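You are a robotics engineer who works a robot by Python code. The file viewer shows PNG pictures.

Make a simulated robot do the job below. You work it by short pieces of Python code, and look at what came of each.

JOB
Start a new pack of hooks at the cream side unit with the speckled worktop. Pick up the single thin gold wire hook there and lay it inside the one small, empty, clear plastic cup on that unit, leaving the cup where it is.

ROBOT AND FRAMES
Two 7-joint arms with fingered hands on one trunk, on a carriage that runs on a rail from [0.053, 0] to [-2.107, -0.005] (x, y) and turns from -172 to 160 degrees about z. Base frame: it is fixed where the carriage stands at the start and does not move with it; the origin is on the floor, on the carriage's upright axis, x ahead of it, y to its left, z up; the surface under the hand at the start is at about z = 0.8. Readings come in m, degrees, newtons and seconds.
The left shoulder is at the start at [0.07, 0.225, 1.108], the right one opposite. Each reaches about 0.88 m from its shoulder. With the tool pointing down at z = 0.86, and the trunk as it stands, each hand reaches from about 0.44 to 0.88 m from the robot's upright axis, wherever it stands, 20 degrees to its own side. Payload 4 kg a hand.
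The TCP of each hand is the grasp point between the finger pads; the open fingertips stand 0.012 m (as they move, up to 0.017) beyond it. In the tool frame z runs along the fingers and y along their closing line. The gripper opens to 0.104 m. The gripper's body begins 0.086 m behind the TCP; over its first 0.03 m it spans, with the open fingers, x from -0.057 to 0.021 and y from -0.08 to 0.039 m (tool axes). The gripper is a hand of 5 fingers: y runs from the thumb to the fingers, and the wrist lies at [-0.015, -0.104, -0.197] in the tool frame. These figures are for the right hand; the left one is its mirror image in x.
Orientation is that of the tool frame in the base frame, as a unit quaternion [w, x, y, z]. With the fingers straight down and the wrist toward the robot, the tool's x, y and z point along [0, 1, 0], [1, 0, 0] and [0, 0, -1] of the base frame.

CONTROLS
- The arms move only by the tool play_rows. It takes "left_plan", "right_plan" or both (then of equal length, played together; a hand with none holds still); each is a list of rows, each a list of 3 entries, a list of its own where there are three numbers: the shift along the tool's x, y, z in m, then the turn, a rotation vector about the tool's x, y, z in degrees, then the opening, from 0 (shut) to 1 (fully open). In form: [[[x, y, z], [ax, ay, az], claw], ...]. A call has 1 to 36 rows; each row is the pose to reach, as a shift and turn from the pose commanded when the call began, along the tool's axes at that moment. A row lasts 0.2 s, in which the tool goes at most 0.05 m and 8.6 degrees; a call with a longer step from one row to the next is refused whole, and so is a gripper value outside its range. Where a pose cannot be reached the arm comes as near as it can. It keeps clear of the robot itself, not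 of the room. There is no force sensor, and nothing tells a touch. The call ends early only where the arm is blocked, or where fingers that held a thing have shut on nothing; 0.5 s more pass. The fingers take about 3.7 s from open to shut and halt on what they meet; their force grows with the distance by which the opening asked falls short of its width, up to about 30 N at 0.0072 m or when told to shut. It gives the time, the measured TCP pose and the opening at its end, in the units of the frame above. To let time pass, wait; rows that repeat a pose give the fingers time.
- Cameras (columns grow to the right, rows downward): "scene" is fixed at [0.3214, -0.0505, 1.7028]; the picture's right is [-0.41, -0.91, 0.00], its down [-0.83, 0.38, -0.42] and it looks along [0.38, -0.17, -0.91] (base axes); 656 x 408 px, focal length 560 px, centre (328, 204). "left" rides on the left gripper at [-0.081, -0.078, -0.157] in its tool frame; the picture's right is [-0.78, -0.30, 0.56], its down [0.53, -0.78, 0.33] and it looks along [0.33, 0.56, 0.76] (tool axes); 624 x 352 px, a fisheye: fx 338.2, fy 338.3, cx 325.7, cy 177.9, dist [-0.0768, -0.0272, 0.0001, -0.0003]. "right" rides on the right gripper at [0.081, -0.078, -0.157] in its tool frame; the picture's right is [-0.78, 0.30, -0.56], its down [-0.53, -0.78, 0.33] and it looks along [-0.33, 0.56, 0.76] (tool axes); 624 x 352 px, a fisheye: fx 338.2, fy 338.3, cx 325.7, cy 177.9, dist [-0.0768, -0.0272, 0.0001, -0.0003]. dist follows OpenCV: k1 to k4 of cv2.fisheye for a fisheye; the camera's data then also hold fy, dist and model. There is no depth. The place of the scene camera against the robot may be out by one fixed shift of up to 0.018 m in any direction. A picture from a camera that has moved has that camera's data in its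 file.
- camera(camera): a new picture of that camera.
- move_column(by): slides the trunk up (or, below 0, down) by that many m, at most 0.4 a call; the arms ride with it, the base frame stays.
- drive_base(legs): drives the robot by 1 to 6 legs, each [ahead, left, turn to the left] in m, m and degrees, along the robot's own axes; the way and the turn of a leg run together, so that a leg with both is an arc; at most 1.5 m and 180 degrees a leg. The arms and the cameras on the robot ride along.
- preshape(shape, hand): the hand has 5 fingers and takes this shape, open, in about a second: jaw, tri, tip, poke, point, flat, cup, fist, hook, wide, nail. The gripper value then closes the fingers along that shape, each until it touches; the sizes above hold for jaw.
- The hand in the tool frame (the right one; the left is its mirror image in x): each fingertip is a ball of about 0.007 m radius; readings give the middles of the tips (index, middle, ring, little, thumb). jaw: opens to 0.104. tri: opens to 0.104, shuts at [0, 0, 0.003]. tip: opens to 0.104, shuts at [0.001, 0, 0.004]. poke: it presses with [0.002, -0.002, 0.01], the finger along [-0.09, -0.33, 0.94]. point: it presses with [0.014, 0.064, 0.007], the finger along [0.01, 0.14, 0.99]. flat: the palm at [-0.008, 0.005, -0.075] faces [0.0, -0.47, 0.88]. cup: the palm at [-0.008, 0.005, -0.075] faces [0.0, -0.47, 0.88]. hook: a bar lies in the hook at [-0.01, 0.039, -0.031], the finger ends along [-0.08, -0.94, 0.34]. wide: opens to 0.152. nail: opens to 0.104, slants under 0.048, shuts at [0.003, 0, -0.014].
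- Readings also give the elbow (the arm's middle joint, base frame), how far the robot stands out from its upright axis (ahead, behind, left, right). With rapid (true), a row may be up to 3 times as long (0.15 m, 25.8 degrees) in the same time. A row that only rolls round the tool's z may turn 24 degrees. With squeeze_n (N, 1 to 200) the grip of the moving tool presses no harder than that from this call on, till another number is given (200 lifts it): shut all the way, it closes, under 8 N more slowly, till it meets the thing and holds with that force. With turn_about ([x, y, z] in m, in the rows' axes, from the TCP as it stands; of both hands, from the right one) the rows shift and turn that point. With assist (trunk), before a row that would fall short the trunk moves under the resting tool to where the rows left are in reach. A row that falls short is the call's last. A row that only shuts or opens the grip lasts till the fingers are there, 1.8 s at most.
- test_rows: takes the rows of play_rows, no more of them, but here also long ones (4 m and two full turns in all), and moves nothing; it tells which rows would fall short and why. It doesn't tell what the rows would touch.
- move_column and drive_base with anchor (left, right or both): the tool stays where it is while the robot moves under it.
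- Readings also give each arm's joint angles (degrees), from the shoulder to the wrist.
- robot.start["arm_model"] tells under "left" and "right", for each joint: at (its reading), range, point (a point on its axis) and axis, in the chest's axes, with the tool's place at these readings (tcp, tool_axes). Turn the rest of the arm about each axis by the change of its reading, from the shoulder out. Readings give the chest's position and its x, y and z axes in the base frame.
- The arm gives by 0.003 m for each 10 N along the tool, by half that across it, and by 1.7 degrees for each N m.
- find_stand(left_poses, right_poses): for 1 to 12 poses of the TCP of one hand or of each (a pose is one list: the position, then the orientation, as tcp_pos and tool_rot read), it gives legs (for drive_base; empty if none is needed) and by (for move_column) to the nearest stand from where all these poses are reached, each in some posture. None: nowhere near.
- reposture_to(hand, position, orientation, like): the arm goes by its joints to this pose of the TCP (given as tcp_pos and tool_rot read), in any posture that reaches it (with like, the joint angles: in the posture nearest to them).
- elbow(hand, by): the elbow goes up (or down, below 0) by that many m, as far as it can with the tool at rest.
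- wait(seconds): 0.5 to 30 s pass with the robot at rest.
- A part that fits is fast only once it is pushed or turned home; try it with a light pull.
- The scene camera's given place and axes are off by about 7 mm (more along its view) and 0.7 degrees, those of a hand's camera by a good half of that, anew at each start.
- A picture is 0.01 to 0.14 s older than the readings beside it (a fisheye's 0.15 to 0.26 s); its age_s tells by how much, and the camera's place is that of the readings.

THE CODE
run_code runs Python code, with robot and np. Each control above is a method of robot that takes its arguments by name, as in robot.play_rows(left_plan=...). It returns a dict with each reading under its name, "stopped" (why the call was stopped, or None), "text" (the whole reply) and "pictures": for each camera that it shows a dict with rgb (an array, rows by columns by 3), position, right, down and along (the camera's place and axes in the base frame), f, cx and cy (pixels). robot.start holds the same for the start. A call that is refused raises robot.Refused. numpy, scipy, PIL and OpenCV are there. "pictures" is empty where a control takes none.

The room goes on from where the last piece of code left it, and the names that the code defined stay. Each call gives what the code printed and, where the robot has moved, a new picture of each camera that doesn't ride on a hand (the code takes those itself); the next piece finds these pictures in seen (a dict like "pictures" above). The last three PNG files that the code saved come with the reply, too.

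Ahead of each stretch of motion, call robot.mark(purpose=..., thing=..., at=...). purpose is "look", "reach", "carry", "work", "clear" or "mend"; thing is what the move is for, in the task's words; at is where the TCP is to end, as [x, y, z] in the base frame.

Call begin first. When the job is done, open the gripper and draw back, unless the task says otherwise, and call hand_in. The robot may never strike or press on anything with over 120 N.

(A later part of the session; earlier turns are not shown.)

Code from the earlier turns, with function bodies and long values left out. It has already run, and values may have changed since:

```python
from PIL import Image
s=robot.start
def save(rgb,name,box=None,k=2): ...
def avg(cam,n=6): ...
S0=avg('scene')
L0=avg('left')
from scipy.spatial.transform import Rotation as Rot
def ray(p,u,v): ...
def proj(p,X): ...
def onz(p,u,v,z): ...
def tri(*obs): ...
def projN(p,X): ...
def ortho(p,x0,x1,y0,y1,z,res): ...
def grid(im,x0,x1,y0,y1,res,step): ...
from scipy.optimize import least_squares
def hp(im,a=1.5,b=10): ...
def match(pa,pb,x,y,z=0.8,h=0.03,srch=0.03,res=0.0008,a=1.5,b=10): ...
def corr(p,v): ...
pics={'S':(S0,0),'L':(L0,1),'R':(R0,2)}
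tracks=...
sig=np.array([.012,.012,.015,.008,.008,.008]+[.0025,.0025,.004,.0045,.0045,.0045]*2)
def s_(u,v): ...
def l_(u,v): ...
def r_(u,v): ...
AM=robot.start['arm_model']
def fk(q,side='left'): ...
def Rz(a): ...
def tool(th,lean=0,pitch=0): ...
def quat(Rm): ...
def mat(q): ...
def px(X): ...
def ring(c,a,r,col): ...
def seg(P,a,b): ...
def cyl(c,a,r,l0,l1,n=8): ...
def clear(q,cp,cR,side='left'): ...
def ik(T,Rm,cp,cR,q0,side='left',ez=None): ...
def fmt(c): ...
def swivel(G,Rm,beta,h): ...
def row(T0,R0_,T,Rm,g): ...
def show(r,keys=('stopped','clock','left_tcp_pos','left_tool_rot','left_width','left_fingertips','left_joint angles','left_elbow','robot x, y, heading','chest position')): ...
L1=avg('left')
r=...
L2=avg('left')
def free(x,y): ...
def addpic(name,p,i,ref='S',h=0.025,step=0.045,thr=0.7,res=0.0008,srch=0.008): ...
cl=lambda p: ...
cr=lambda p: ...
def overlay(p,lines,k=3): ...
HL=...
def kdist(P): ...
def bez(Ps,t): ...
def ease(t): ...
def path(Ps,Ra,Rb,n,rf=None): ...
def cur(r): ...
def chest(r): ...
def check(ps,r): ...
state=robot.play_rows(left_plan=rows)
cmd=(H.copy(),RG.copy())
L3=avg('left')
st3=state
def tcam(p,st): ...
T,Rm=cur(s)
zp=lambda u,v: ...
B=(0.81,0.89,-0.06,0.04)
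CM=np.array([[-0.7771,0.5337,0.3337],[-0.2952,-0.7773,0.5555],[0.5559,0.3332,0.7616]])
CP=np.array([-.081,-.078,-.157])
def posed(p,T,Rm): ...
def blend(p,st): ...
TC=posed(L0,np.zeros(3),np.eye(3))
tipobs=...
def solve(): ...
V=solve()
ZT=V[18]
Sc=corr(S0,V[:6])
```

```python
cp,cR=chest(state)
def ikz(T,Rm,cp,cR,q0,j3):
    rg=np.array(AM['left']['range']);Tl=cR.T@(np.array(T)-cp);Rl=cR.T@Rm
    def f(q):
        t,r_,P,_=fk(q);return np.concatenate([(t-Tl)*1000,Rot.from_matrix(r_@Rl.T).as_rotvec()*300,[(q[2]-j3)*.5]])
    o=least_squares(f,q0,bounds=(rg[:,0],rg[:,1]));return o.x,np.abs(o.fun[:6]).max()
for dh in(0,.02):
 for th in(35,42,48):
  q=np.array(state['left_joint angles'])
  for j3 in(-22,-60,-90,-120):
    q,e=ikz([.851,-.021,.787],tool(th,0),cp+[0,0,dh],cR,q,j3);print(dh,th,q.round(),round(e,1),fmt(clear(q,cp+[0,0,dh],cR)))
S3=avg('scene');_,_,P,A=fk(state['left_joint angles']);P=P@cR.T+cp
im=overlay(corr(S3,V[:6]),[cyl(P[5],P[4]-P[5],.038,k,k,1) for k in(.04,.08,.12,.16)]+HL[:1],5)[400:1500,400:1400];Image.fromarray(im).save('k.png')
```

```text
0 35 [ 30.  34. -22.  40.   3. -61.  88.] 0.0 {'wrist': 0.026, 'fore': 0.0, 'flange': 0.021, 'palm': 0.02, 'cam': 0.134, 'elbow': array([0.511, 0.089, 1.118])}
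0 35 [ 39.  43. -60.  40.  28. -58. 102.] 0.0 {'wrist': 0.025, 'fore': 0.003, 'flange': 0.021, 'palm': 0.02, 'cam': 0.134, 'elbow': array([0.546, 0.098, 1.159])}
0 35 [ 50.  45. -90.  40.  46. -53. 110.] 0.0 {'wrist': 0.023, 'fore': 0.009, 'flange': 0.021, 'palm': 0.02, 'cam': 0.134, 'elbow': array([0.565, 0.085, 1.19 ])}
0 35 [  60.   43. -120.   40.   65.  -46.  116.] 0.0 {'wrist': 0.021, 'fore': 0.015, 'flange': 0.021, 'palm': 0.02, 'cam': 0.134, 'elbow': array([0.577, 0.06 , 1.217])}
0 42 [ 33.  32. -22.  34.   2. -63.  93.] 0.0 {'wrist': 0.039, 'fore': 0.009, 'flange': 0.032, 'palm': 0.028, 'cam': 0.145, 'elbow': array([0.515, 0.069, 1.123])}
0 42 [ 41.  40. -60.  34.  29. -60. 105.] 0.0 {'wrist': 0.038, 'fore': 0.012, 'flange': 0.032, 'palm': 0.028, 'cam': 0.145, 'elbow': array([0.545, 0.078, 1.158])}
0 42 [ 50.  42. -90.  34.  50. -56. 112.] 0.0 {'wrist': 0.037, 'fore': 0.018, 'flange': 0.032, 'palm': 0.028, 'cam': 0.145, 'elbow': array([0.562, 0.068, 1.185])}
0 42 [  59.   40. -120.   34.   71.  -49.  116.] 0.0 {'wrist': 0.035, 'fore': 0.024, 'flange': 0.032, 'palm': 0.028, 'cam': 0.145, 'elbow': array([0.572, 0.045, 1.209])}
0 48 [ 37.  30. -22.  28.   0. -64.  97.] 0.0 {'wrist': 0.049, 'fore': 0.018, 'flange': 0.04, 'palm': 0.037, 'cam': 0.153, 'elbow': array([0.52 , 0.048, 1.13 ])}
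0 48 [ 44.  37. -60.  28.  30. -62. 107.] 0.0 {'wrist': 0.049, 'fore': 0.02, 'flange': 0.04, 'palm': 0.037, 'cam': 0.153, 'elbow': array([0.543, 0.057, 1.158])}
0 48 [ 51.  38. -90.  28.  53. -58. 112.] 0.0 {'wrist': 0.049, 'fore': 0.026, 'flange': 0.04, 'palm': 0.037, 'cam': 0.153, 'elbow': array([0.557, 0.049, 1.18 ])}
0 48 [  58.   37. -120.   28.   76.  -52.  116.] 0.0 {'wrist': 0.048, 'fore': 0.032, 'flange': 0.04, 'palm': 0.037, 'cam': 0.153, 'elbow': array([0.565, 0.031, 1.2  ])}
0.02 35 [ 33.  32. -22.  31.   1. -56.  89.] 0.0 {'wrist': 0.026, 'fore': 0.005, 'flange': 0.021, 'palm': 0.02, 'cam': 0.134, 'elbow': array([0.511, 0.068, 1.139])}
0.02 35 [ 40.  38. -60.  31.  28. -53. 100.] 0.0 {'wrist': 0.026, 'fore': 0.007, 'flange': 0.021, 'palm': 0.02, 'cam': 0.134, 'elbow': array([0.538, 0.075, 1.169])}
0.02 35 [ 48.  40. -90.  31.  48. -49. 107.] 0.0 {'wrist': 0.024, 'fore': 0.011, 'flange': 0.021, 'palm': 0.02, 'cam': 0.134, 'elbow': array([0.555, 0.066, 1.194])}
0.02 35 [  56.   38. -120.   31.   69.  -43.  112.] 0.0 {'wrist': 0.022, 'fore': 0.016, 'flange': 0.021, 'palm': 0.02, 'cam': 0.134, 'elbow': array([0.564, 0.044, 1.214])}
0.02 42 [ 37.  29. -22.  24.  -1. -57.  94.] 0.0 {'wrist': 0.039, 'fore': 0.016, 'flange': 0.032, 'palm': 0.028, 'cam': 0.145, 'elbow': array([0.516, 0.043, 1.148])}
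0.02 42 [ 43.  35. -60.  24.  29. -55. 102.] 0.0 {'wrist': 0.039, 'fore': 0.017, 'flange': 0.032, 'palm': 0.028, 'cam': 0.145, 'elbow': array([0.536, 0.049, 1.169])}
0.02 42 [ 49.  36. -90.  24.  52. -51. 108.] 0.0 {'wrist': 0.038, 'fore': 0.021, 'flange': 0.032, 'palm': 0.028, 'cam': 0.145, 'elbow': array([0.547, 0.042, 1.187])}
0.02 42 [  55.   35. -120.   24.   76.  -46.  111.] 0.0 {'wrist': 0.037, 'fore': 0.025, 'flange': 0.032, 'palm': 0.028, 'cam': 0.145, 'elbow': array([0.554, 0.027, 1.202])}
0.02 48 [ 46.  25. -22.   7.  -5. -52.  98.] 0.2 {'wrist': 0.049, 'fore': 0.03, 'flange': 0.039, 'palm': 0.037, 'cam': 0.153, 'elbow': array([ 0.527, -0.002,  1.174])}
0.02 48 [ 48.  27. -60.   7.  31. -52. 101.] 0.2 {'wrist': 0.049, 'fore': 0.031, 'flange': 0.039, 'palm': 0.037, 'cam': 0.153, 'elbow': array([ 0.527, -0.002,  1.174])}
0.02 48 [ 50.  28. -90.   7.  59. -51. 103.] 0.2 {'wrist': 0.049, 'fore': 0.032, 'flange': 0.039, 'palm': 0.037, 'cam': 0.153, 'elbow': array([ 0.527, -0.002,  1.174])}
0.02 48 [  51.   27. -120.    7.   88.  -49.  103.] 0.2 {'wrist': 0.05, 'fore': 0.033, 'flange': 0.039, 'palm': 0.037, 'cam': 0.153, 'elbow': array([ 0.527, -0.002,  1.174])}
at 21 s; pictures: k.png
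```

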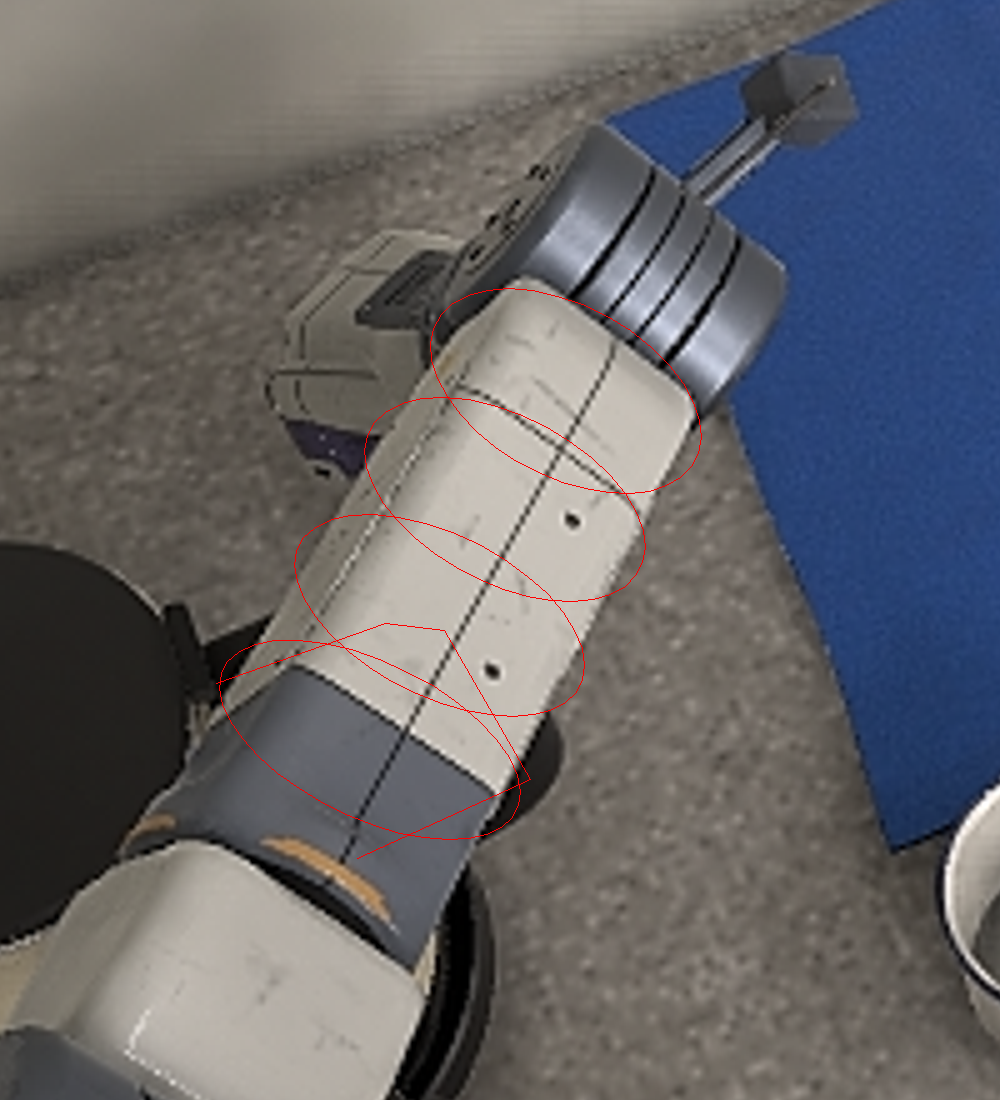

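View /workdir/runs/start0/k.png

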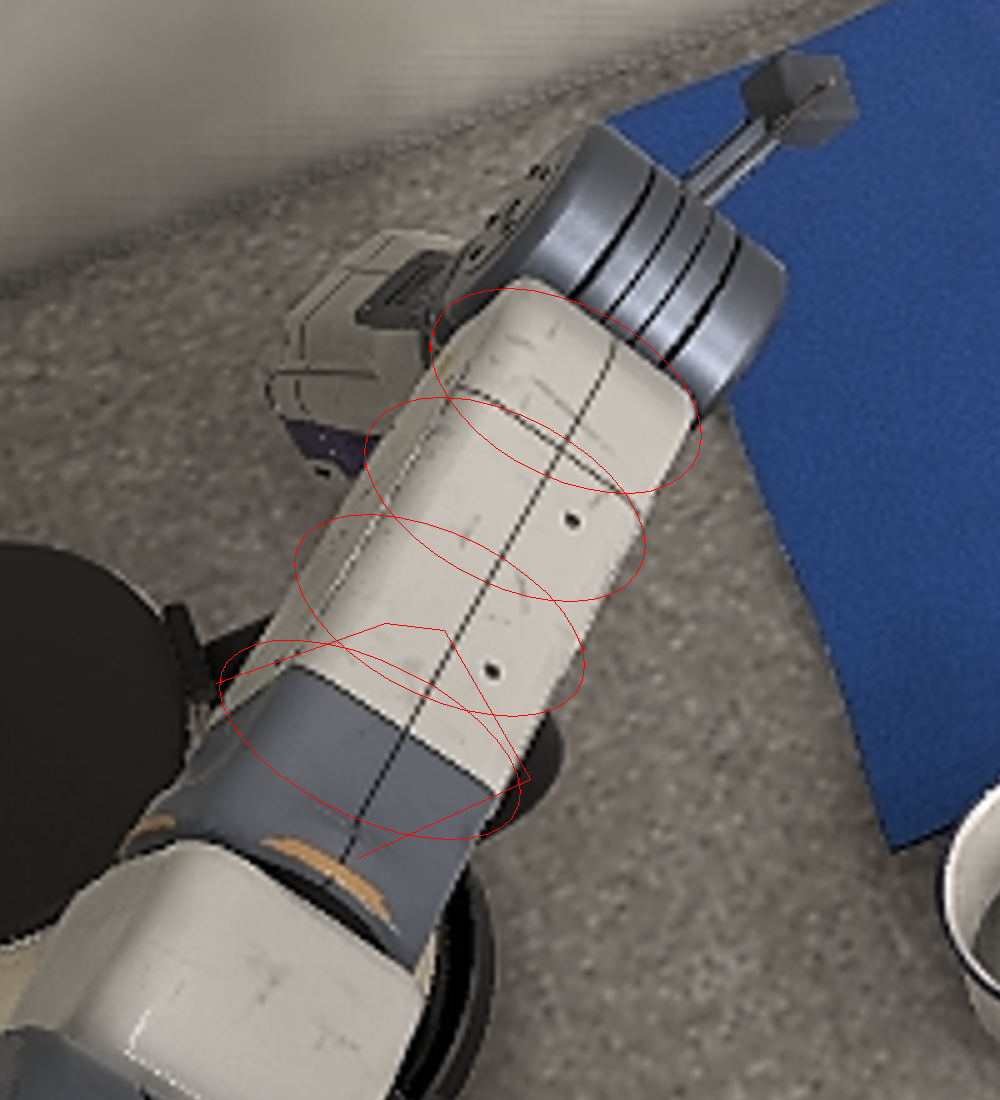

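```python
state=robot.elbow(hand='left',by=0.11);show(state)
print(fmt(clear(state['left_joint angles'],*chest(state))))
RG=tool(39,0);G=np.array([.850,-.0195,.794])-RG@[-.0025,-.0007,0]
T0,Rm0=cur(state)
ps=path([T0,G+[0,0,.02],G],Rm0,RG,6)
check(ps+[(G-[0,0,.008],RG)],state)
```

```text
stopped None
clock 22.9
left_tcp_pos [0.8528, -0.0249, 0.8392]
left_tool_rot [-0.044, 0.494, 0.868, 0.026]
left_width 0.0187
left_fingertips [[-0.0033, 0.0168, -0.0138], [0.0085, -0.0042, -0.047], [0.025, -0.0072, -0.0554], [0.0365, -0.0076, -0.0617], [-0.0023, -0.0173, -0.0151]]
left_joint angles [58.9, 49.7, -99.0, 49.3, 51.5, -59.5, 104.1]
left_elbow [0.5847, 0.0964, 1.2329]
robot x, y, heading [0.0503, 0.0029, -50.2]
chest position [0.0504, -0.0003, 1.3563]
{'wrist': 0.052, 'fore': 0.053, 'flange': 0.041, 'palm': 0.029, 'cam': 0.15, 'elbow': array([0.585, 0.095, 1.232])}
[ 0.852 -0.024  0.835] 0.0 {'wrist': 0.047, 'fore': 0.049, 'flange': 0.038, 'palm': 0.026, 'cam': 0.147, 'elbow': array([0.584, 0.096, 1.23 ])} tips 0.065
[ 0.851 -0.021  0.826] 0.0 {'wrist': 0.04, 'fore': 0.041, 'flange': 0.033, 'palm': 0.024, 'cam': 0.144, 'elbow': array([0.582, 0.094, 1.225])} tips 0.06
[ 0.85  -0.019  0.815] 0.0 {'wrist': 0.033, 'fore': 0.031, 'flange': 0.028, 'palm': 0.022, 'cam': 0.14, 'elbow': array([0.579, 0.091, 1.218])} tips 0.055
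[ 0.849 -0.018  0.805] 0.0 {'wrist': 0.028, 'fore': 0.023, 'flange': 0.025, 'palm': 0.021, 'cam': 0.137, 'elbow': array([0.576, 0.088, 1.21 ])} tips 0.05
[ 0.849 -0.017  0.797] 0.0 {'wrist': 0.027, 'fore': 0.018, 'flange': 0.023, 'palm': 0.02, 'cam': 0.136, 'elbow': array([0.573, 0.084, 1.204])} tips 0.047
[ 0.849 -0.017  0.794] 0.0 {'wrist': 0.026, 'fore': 0.016, 'flange': 0.023, 'palm': 0.02, 'cam': 0.136, 'elbow': array([0.571, 0.082, 1.202])} tips 0.046
[ 0.849 -0.017  0.786] 0.0 {'wrist': 0.026, 'fore': 0.012, 'flange': 0.023, 'palm': 0.02, 'cam': 0.136, 'elbow': array([0.568, 0.075, 1.195])} tips 0.045
at 23 s; pictures: scene
```

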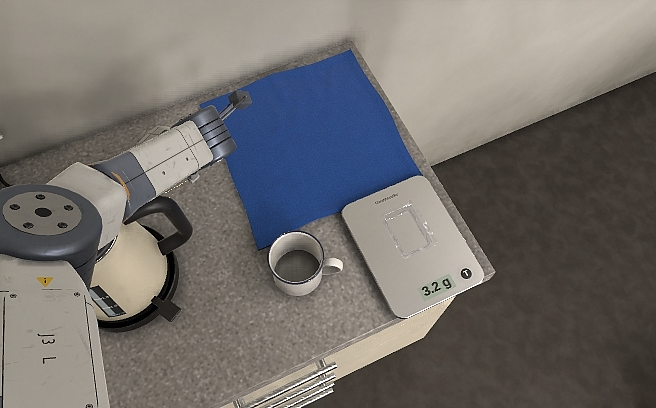

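```python
L4=avg('left');st4=state
print(tcam(L4,st4))
c=corr(TC,V[6:12]);print([proj(c,st4['left_fingertips'][i]) for i in(0,4)])
save(np.hstack([np.clip(p['rgb'][180:280,290:410]*1.7,0,255) for p in(L3,L4)]),'z.png',k=8)
print(robot.camera(camera='left')['text'])
```

```text
(array([-0.0828, -0.0771, -0.1567]), array([[-0.7759,  0.5345,  0.335 ],
       [-0.2949, -0.7769,  0.5564],
       [ 0.5576,  0.3329,  0.7605]]))
[array([314.3684, 203.4063]), array([330.0135, 257.0943])]
taken
at 23 s; pictures: z.png
```

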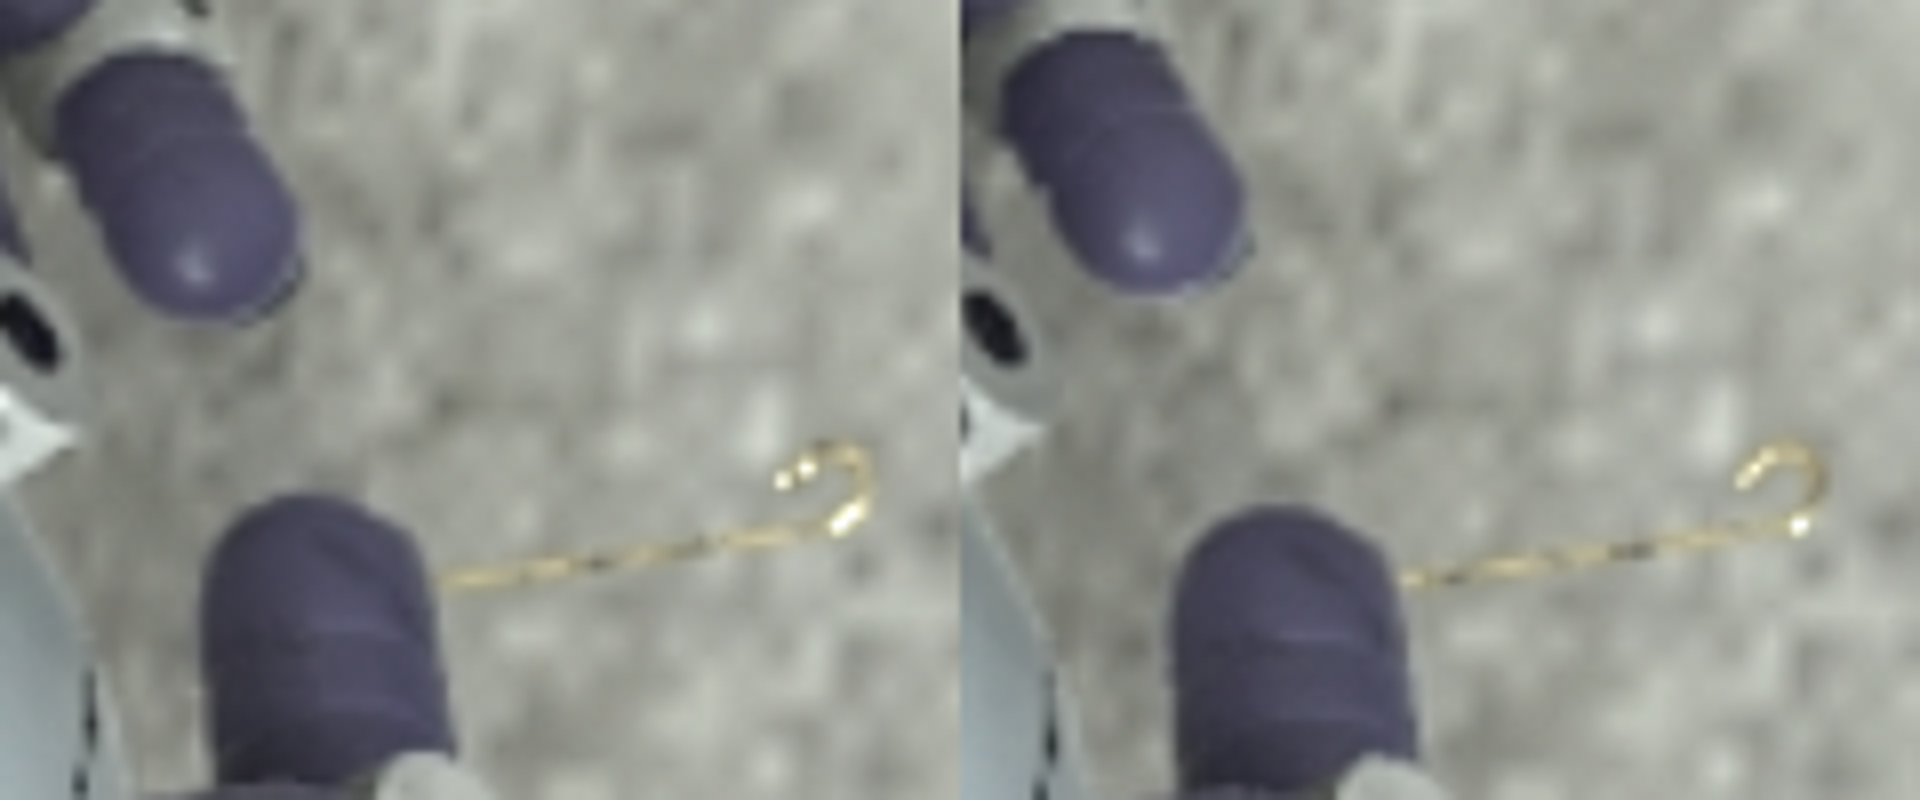

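```python
Tb=T0+Rm0@[-.0009,.0004,0]
ps=path([Tb,G+[0,0,.02],G],cmd[1],RG,6)
state=robot.play_rows(left_plan=[row(Tb,cmd[1],T,Rm,.18) for T,Rm in ps]);show(state);cmd=(G.copy(),RG.copy());print(G)
print(fmt(clear(state['left_joint angles'],*chest(state))))
L5=avg('left');st5=state;save(L5['rgb'],'l.png');save(np.clip(L5['rgb']*1.6,0,255),'z.png',(270,170,410,290),8)
print(tcam(L5,st5))
```

```text
stopped None
clock 24.5
left_tcp_pos [0.8486, -0.0173, 0.7945]
left_tool_rot [-0.001, 0.432, 0.902, -0.001]
left_width 0.0187
left_fingertips [[-0.0033, 0.0168, -0.0138], [0.0085, -0.0042, -0.047], [0.025, -0.0072, -0.0554], [0.0365, -0.0076, -0.0617], [-0.0023, -0.0173, -0.0151]]
left_joint angles [53.7, 45.5, -99.0, 41.3, 52.9, -53.6, 114.1]
left_elbow [0.5724, 0.083, 1.2039]
robot x, y, heading [0.0503, 0.0029, -50.2]
chest position [0.0505, -0.0002, 1.3565]
[ 0.849  -0.0171  0.794 ]
{'wrist': 0.025, 'fore': 0.017, 'flange': 0.023, 'palm': 0.02, 'cam': 0.136, 'elbow': array([0.573, 0.082, 1.205])}
(array([-0.0807, -0.0773, -0.1577]), array([[-0.7773,  0.533 ,  0.3342],
       [-0.2962, -0.7785,  0.5532],
       [ 0.555 ,  0.3311,  0.763 ]]))
at 25 s; pictures: scene, l.png, z.png
```

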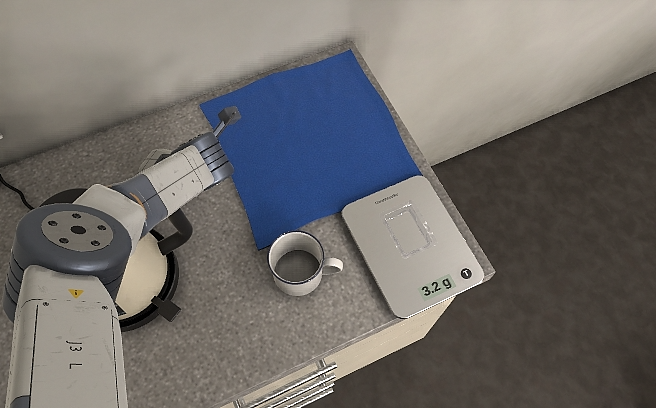

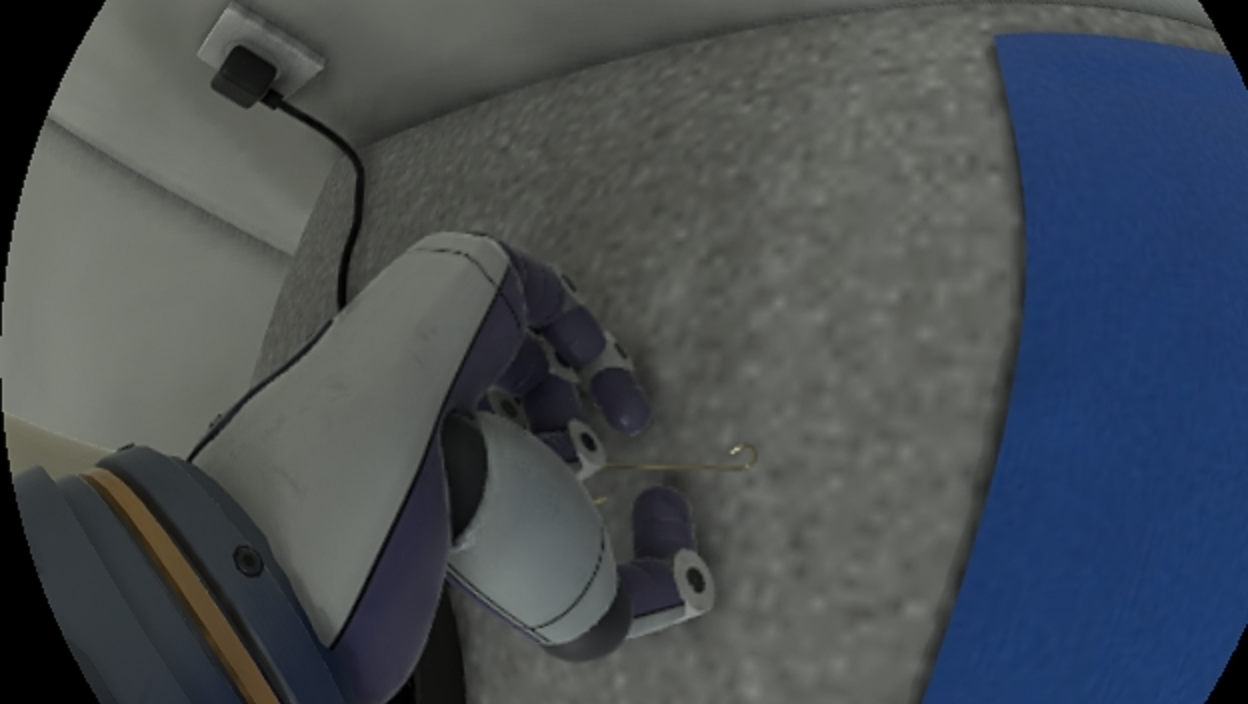

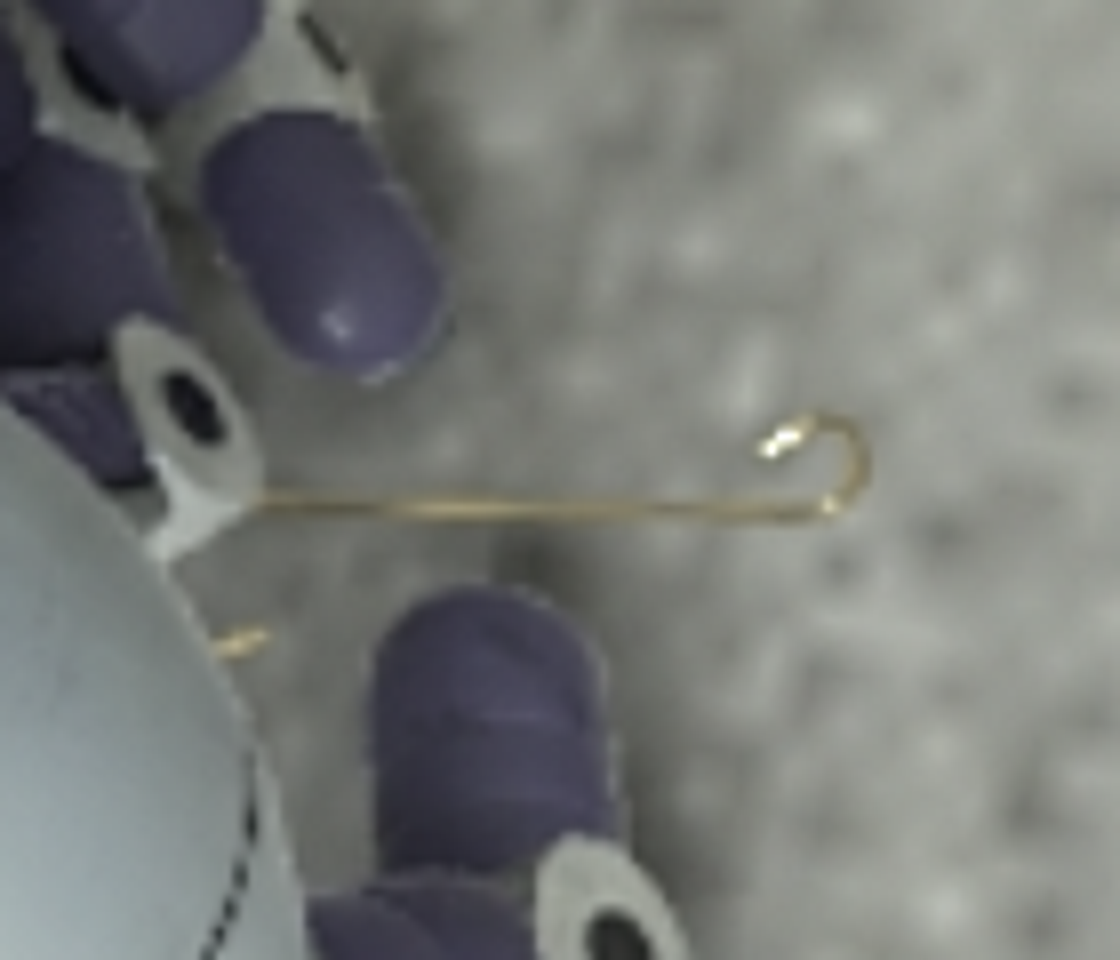

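```python
tipobs=tipobs[:5]+[(st4['left_fingertips'][0],(312.6,204.1)),(st4['left_fingertips'][4],(330.1,256.6))]
addpic('L4',blend(L4,st4),1,h=0.018,step=0.03);addpic('L5',blend(L5,st5),1,h=0.018,step=0.03)
V=solve();ZT=V[18];Sc=corr(S0,V[:6]);print(V[19:].reshape(-1,6))
names=[k for k in pics if k!='S']
def fitcam(k): i=pics[k][1];j=names.index(k);return corr(pics[k][0],V[6*i:6*i+6]+V[19+6*j:25+6*j])
def tcp_of(c):
    ct=corr(TC,V[6:12]);M=np.stack([c['right'],c['down'],c['along']],1)@np.stack([ct['right'],ct['down'],ct['along']],1).T
    return c['position']-M@ct['position'],M
C5=fitcam('L5');Tf,Rf=tcp_of(C5);print('tcp',Tf,'above table',Tf[2]-ZT,Rf)
zp=lambda u,v:(269.5+u/8,169.5+v/8)
print([Rf.T@(onz(C5,*zp(*a),ZT+.0005)-Tf) for a in((270,502),(470,508),(830,512),(266,636))])
```

```text
L4 22 [-0.0026 -0.0007] [0.0001 0.0001]
L5 26 [-0.003  -0.0015] [0.0006 0.0007]
[[ 0.0097 -0.0074  0.0061  0.0043  0.0089  0.0041]
 [-0.0027  0.0013 -0.0041  0.0022  0.0007  0.0012]
 [ 0.0023  0.0012  0.0024 -0.0047 -0.0031 -0.0016]] 0.7980888694809153 
sd [0.0014 0.001  0.0017 0.001  0.0013 0.0019 0.0004 0.0004 0.0011 0.0015
 0.001  0.0017 0.0013 0.0009 0.0014 0.0015 0.0013 0.0018 0.001 ] 96.57219062983796 795 [ 0.9453  0.451   0.7463 -0.626   0.3052 -0.3326  1.0664  1.0349 -1.4918
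 -1.035   1.8752 -0.3692  0.248   0.3715]
[[ 0.0008  0.0005  0.0003 -0.001   0.0015  0.0006]
 [ 0.0002 -0.0001 -0.0002  0.0006 -0.0002  0.0001]
 [ 0.0013  0.0022 -0.0007 -0.002   0.0008  0.0004]
 [ 0.0006  0.0001  0.0004 -0.0006  0.0003 -0.0007]
 [ 0.0003 -0.      0.0007 -0.0009 -0.0002 -0.0002]
 [-0.0003  0.0002 -0.0004 -0.      0.0002 -0.0001]
 [-0.0012 -0.0015 -0.001   0.0008 -0.0004 -0.0001]
 [-0.0002 -0.001   0.0007  0.0002 -0.0005 -0.0012]
 [-0.0003 -0.0006 -0.0001  0.0031 -0.0011  0.0008]]
tcp [ 0.8496 -0.0166  0.7954] above table -0.0026920145719185884 [[-0.6256  0.7802 -0.0018]
 [ 0.7802  0.6256  0.0002]
 [ 0.0013 -0.0013 -1.    ]]
[array([ 0.0161,  0.0111, -0.0032]), array([ 0.0002,  0.0018, -0.0032]), array([-0.0249, -0.0127, -0.0032]), array([ 0.02  ,  0.0013, -0.0032])]
at 25 s; pictures: none, as the robot has not moved
```

```python
state=robot.play_rows(left_plan=[[[0,0,z],[0,0,0],.18] for z in(.0025,.0045,.006)],squeeze_n=5);show(state);cmd=(cmd[0]+cmd[1]@[0,0,.006],cmd[1])
L6=avg('left');st6=state;save(np.clip(L6['rgb']*1.6,0,255),'z.png',(270,170,410,290),8)
def locate(p,st,ref=None):
    ref=ref or C5;c=cl(blend(p,st))
    for it in range(2):
        Xs=[];U=[]
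        for x in np.arange(.79,.99,.02):
            for y in np.arange(-.085,.06,.02):
                uv=proj(c,[x,y,ZT])
                if not(20<uv[1]<335) or (uv[0]<385 and uv[1]>150) or (uv[0]<310 and uv[1]>100): continue
                m,d=match(ref,c,x,y,ZT,.012,.004,.0004)
                if m>.8: Xs.append([x,y,ZT]);U.append(proj(c,[x+d[0],y+d[1],ZT]))
        o=least_squares(lambda v:(projN(corr(c,v),Xs)-U).ravel(),np.zeros(6),x_scale=.001,loss='soft_l1',f_scale=.2);c=corr(c,o.x)
    T,Rm=tcp_of(c);print('n',len(Xs),'rms',o.fun.std().round(2),'tcp',T,'rel',Rf.T@(T-Tf),'turn',np.degrees(Rot.from_matrix(Rf.T@Rm).as_rotvec()));return c
C6=locate(L6,st6)
```

```text
stopped None
clock 25.5
left_tcp_pos [0.8501, -0.0163, 0.7921]
left_tool_rot [0.003, 0.43, 0.903, -0.001]
left_width 0.0196
left_fingertips [[-0.0032, 0.0158, -0.0141], [0.0085, -0.0042, -0.047], [0.025, -0.0072, -0.0554], [0.0365, -0.0076, -0.0617], [-0.0023, -0.0173, -0.0151]]
left_joint angles [53.2, 44.6, -98.8, 39.7, 52.8, -53.0, 114.0]
left_elbow [0.5684, 0.0789, 1.2016]
robot x, y, heading [0.0503, 0.0029, -50.2]
chest position [0.0494, 0.0006, 1.3567]
n 37 rms 0.07 tcp [ 0.8506 -0.016   0.7919] rel [-0.0002  0.0012  0.0035] turn [-0.0286 -0.3569 -0.1175]
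at 25 s; pictures: scene, z.png
```

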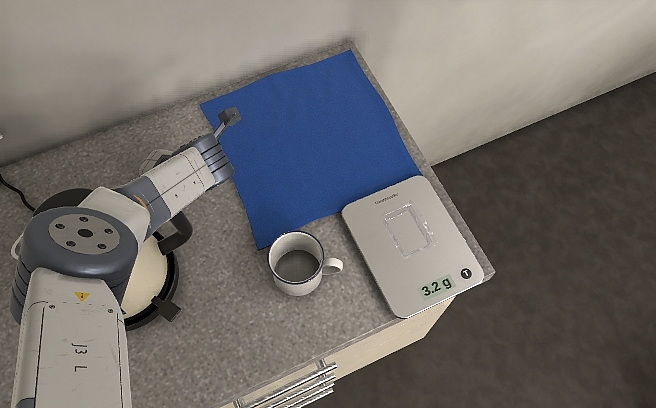

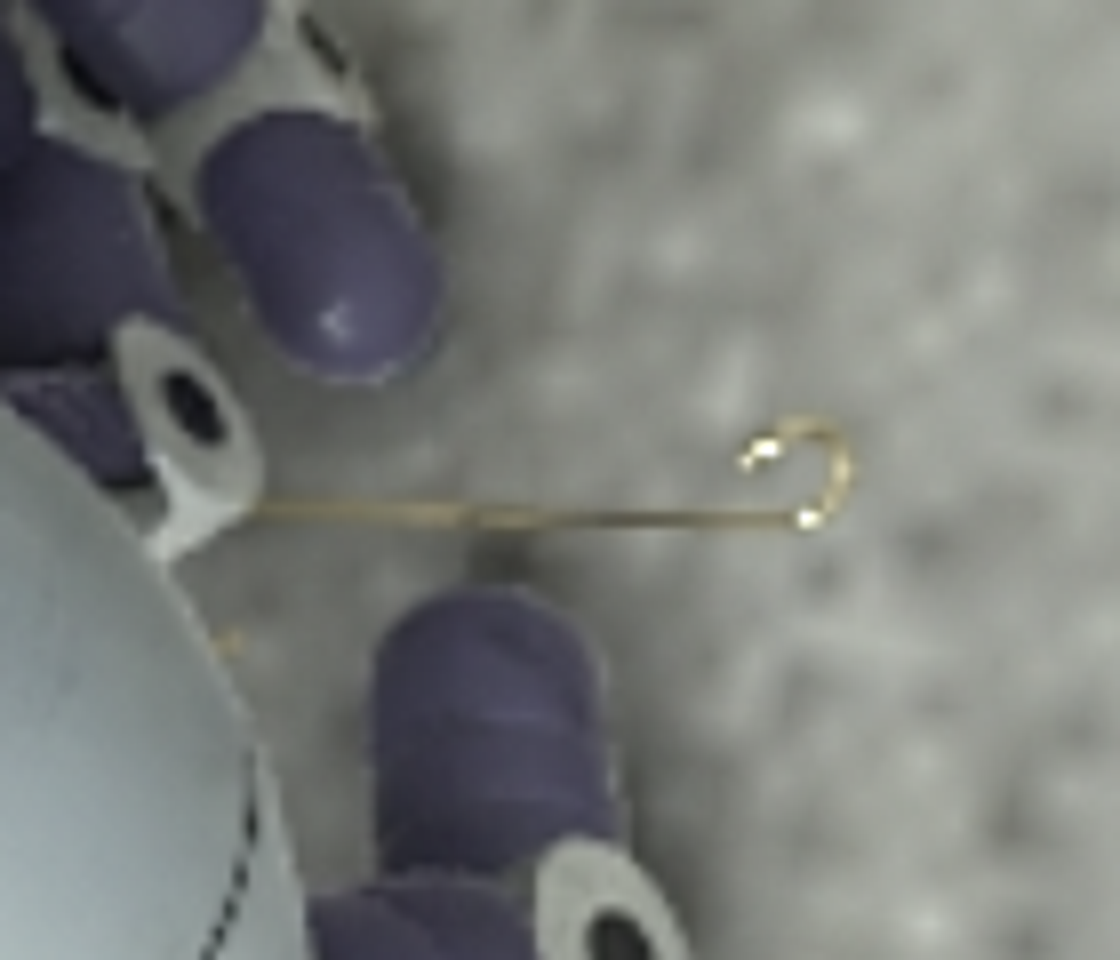

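```python
state=robot.play_rows(left_plan=[[[0,0,0],[0,0,0],0.0]],squeeze_n=5);show(state)
L7=avg('left');st7=state;save(np.clip(L7['rgb']*1.6,0,255),'z.png',(270,170,410,290),8)
C7=locate(L7,st7)
```

```text
stopped None
clock 27.6
left_tcp_pos [0.8521, -0.0158, 0.7912]
left_tool_rot [0.004, 0.43, 0.903, 0.0]
left_width 0.0001
left_fingertips [[-0.0046, 0.0041, -0.0152], [0.009, -0.0032, -0.0524], [0.0247, -0.0074, -0.0599], [0.0363, -0.0071, -0.0659], [-0.0027, -0.0073, -0.0161]]
left_joint angles [53.2, 44.7, -98.8, 39.7, 52.7, -52.9, 114.1]
left_elbow [0.5684, 0.0789, 1.2016]
robot x, y, heading [0.0504, 0.0029, -50.2]
chest position [0.0496, 0.0001, 1.3563]
n 36 rms 0.06 tcp [ 0.8516 -0.0152  0.7908] rel [-0.0002  0.0025  0.0046] turn [-0.2337 -0.539  -0.2307]
at 28 s; pictures: scene, z.png
```

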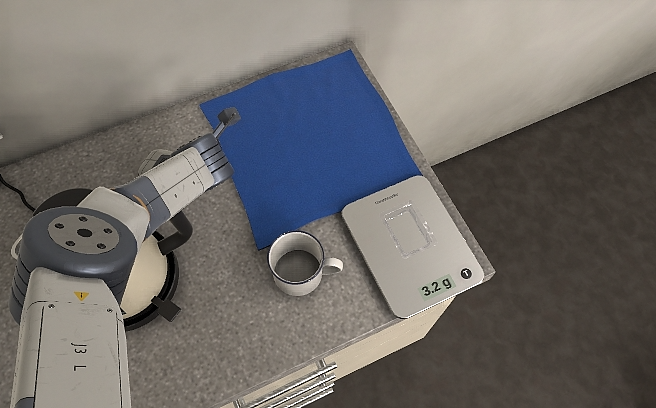

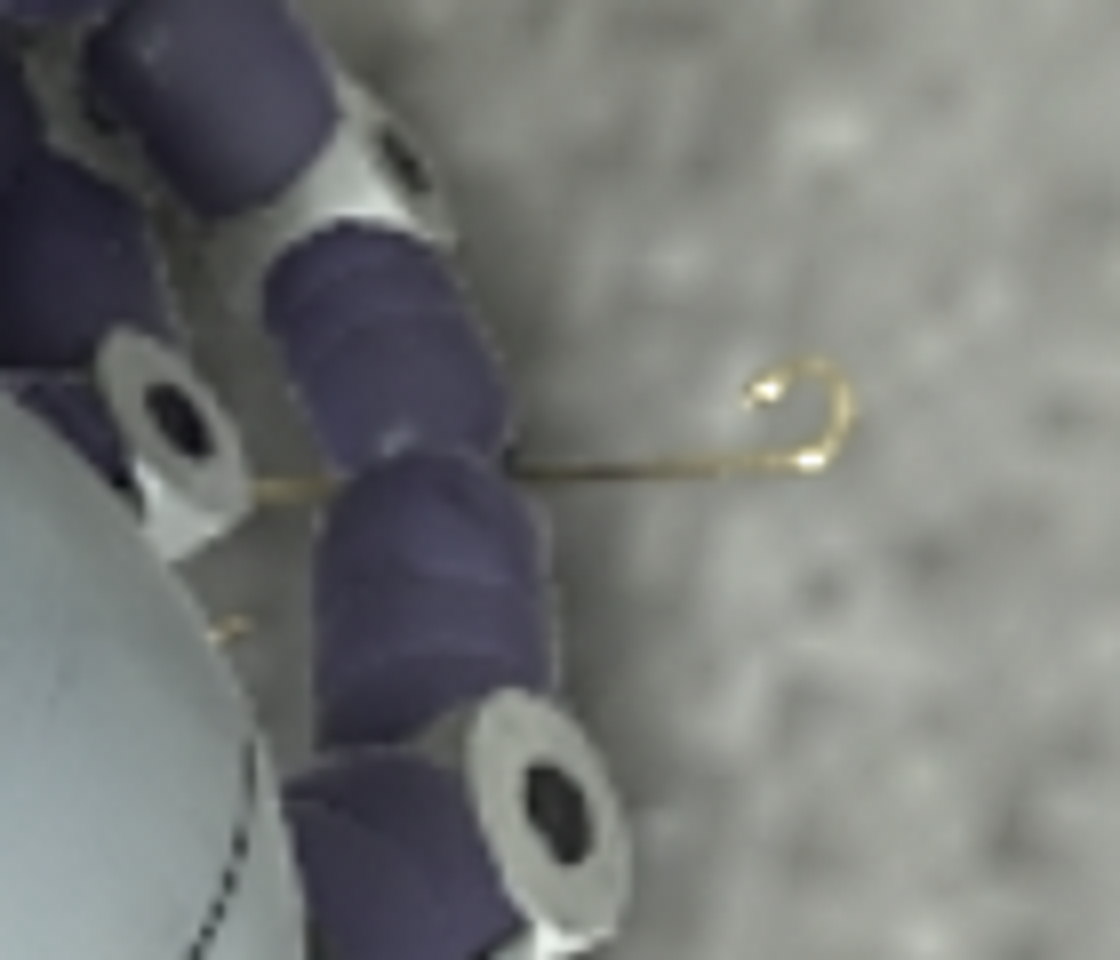

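```python
robot.mark(purpose='carry',thing='thin gold wire hook',at=[0.595,-0.335,0.83])
state=robot.play_rows(left_plan=[[[0,0,-z],[0,0,0],0.0] for z in(.005,.013,.021)]);show(state);cmd=(cmd[0]+cmd[1]@[0,0,-.021],cmd[1])
L8=avg('left');st8=state;save(np.clip(L8['rgb']*1.6,0,255),'z.png',(270,170,410,290),8)
C8=locate(L8,st8)
```

```text
stopped None
clock 28.8
left_tcp_pos [0.8485, -0.0158, 0.8103]
left_tool_rot [0.002, 0.432, 0.902, -0.001]
left_width 0.0001
left_fingertips [[-0.0044, 0.0038, -0.0134], [0.0086, -0.0025, -0.0572], [0.0255, -0.0056, -0.0644], [0.0371, -0.006, -0.0688], [-0.0027, -0.0073, -0.0161]]
left_joint angles [55.0, 48.3, -98.6, 46.3, 51.4, -56.0, 115.4]
left_elbow [0.5763, 0.0937, 1.2154]
robot x, y, heading [0.0503, 0.0029, -50.2]
chest position [0.0498, 0.0002, 1.3562]
n 39 rms 0.43 tcp [ 0.8495 -0.0163  0.8089] rel [ 0.0003  0.0002 -0.0135] turn [-0.0909 -0.376  -0.1446]
at 29 s; pictures: scene, z.png
```

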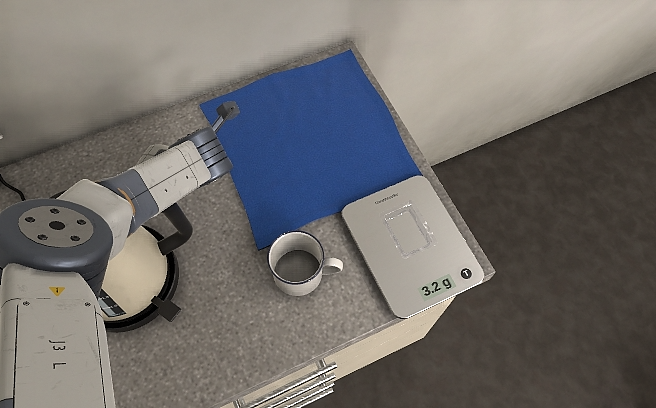

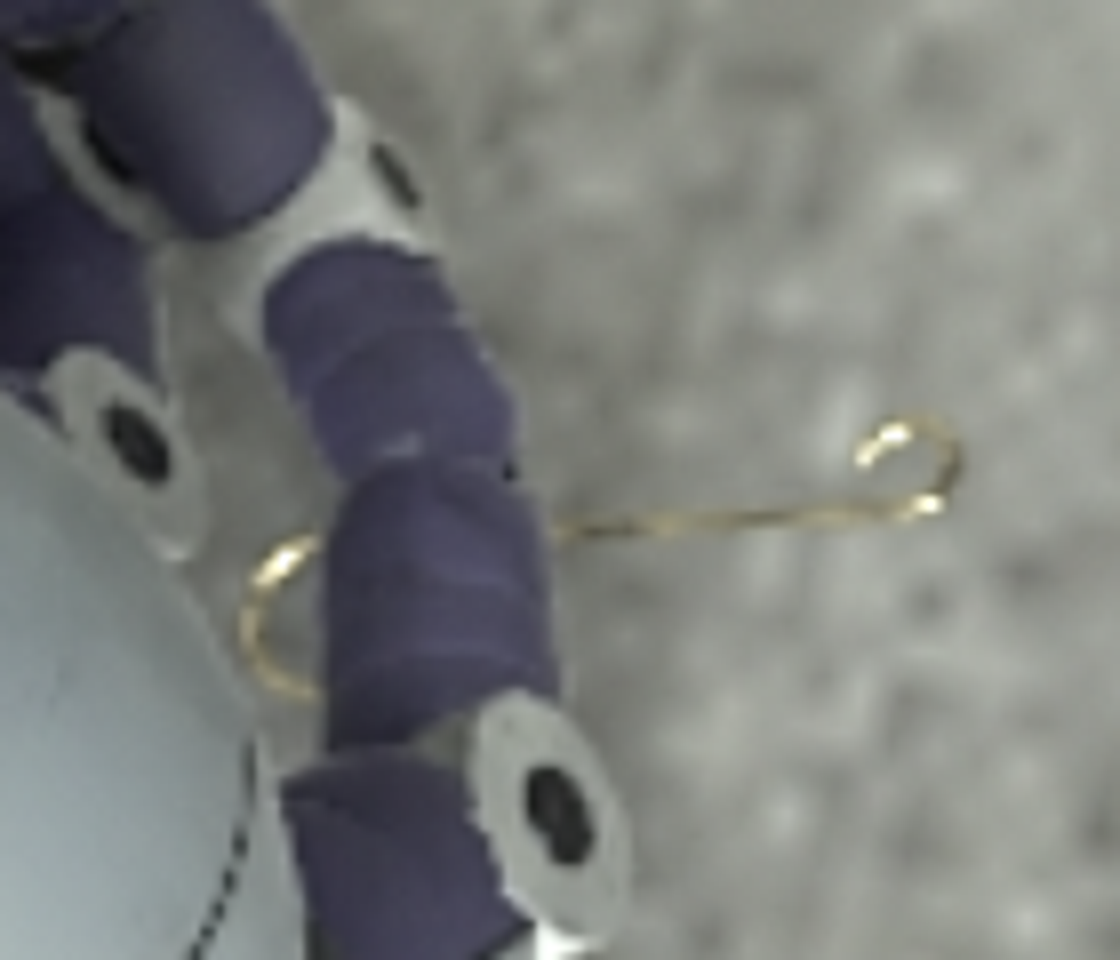

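```python
T7,R7=tcp_of(C7)
print('wire in tool at shut',[R7.T@(onz(C7,*zp(*a),ZT+.0005)-T7) for a in((270,490),(520,471),(810,460))])
c=corr(TC,V[6:12])
for b in(.006,.007,.008): print(b,'index nail corner shut',onz(c,333.2,228.5,-.0134+b),'open',onz(c,327.3,213.5,-.0138+b),'ball',onz(c,321,222,-.0134),onz(c,314.5,207.3,-.0138))
B=(0.825,0.875,-0.055,0.025)
save(np.hstack([grid(np.clip(1.5*ortho(p,*B,ZT+.0005,0.0001),0,255),*B,0.0001,0.005) for p in(C7,C8)]),'o.png',k=1)
L8b=avg('left',16)
def enh(p,box): return np.clip((p['rgb'][box[1]:box[3],box[0]:box[2]]-20)*3,0,255)
save(np.hstack([enh(p,(295,185,350,275)) for p in(L3,L7,L8b)]),'z.png',k=11)
```

```text
wire in tool at shut [array([ 0.013 ,  0.0092, -0.0078]), array([-0.0067, -0.0001, -0.0077]), array([-0.0265, -0.0107, -0.0076])]
0.006 index nail corner shut [-0.0058  0.0004 -0.0074] open [-0.0057  0.0104 -0.0078] ball [-0.003   0.0047 -0.0134] [-0.0023  0.0149 -0.0138]
0.007 index nail corner shut [-0.0053  0.0009 -0.0064] open [-0.0052  0.011  -0.0068] ball [-0.003   0.0047 -0.0134] [-0.0023  0.0149 -0.0138]
0.008 index nail corner shut [-0.0048  0.0014 -0.0054] open [-0.0047  0.0116 -0.0058] ball [-0.003   0.0047 -0.0134] [-0.0023  0.0149 -0.0138]
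at 29 s; pictures: o.png, z.png
```

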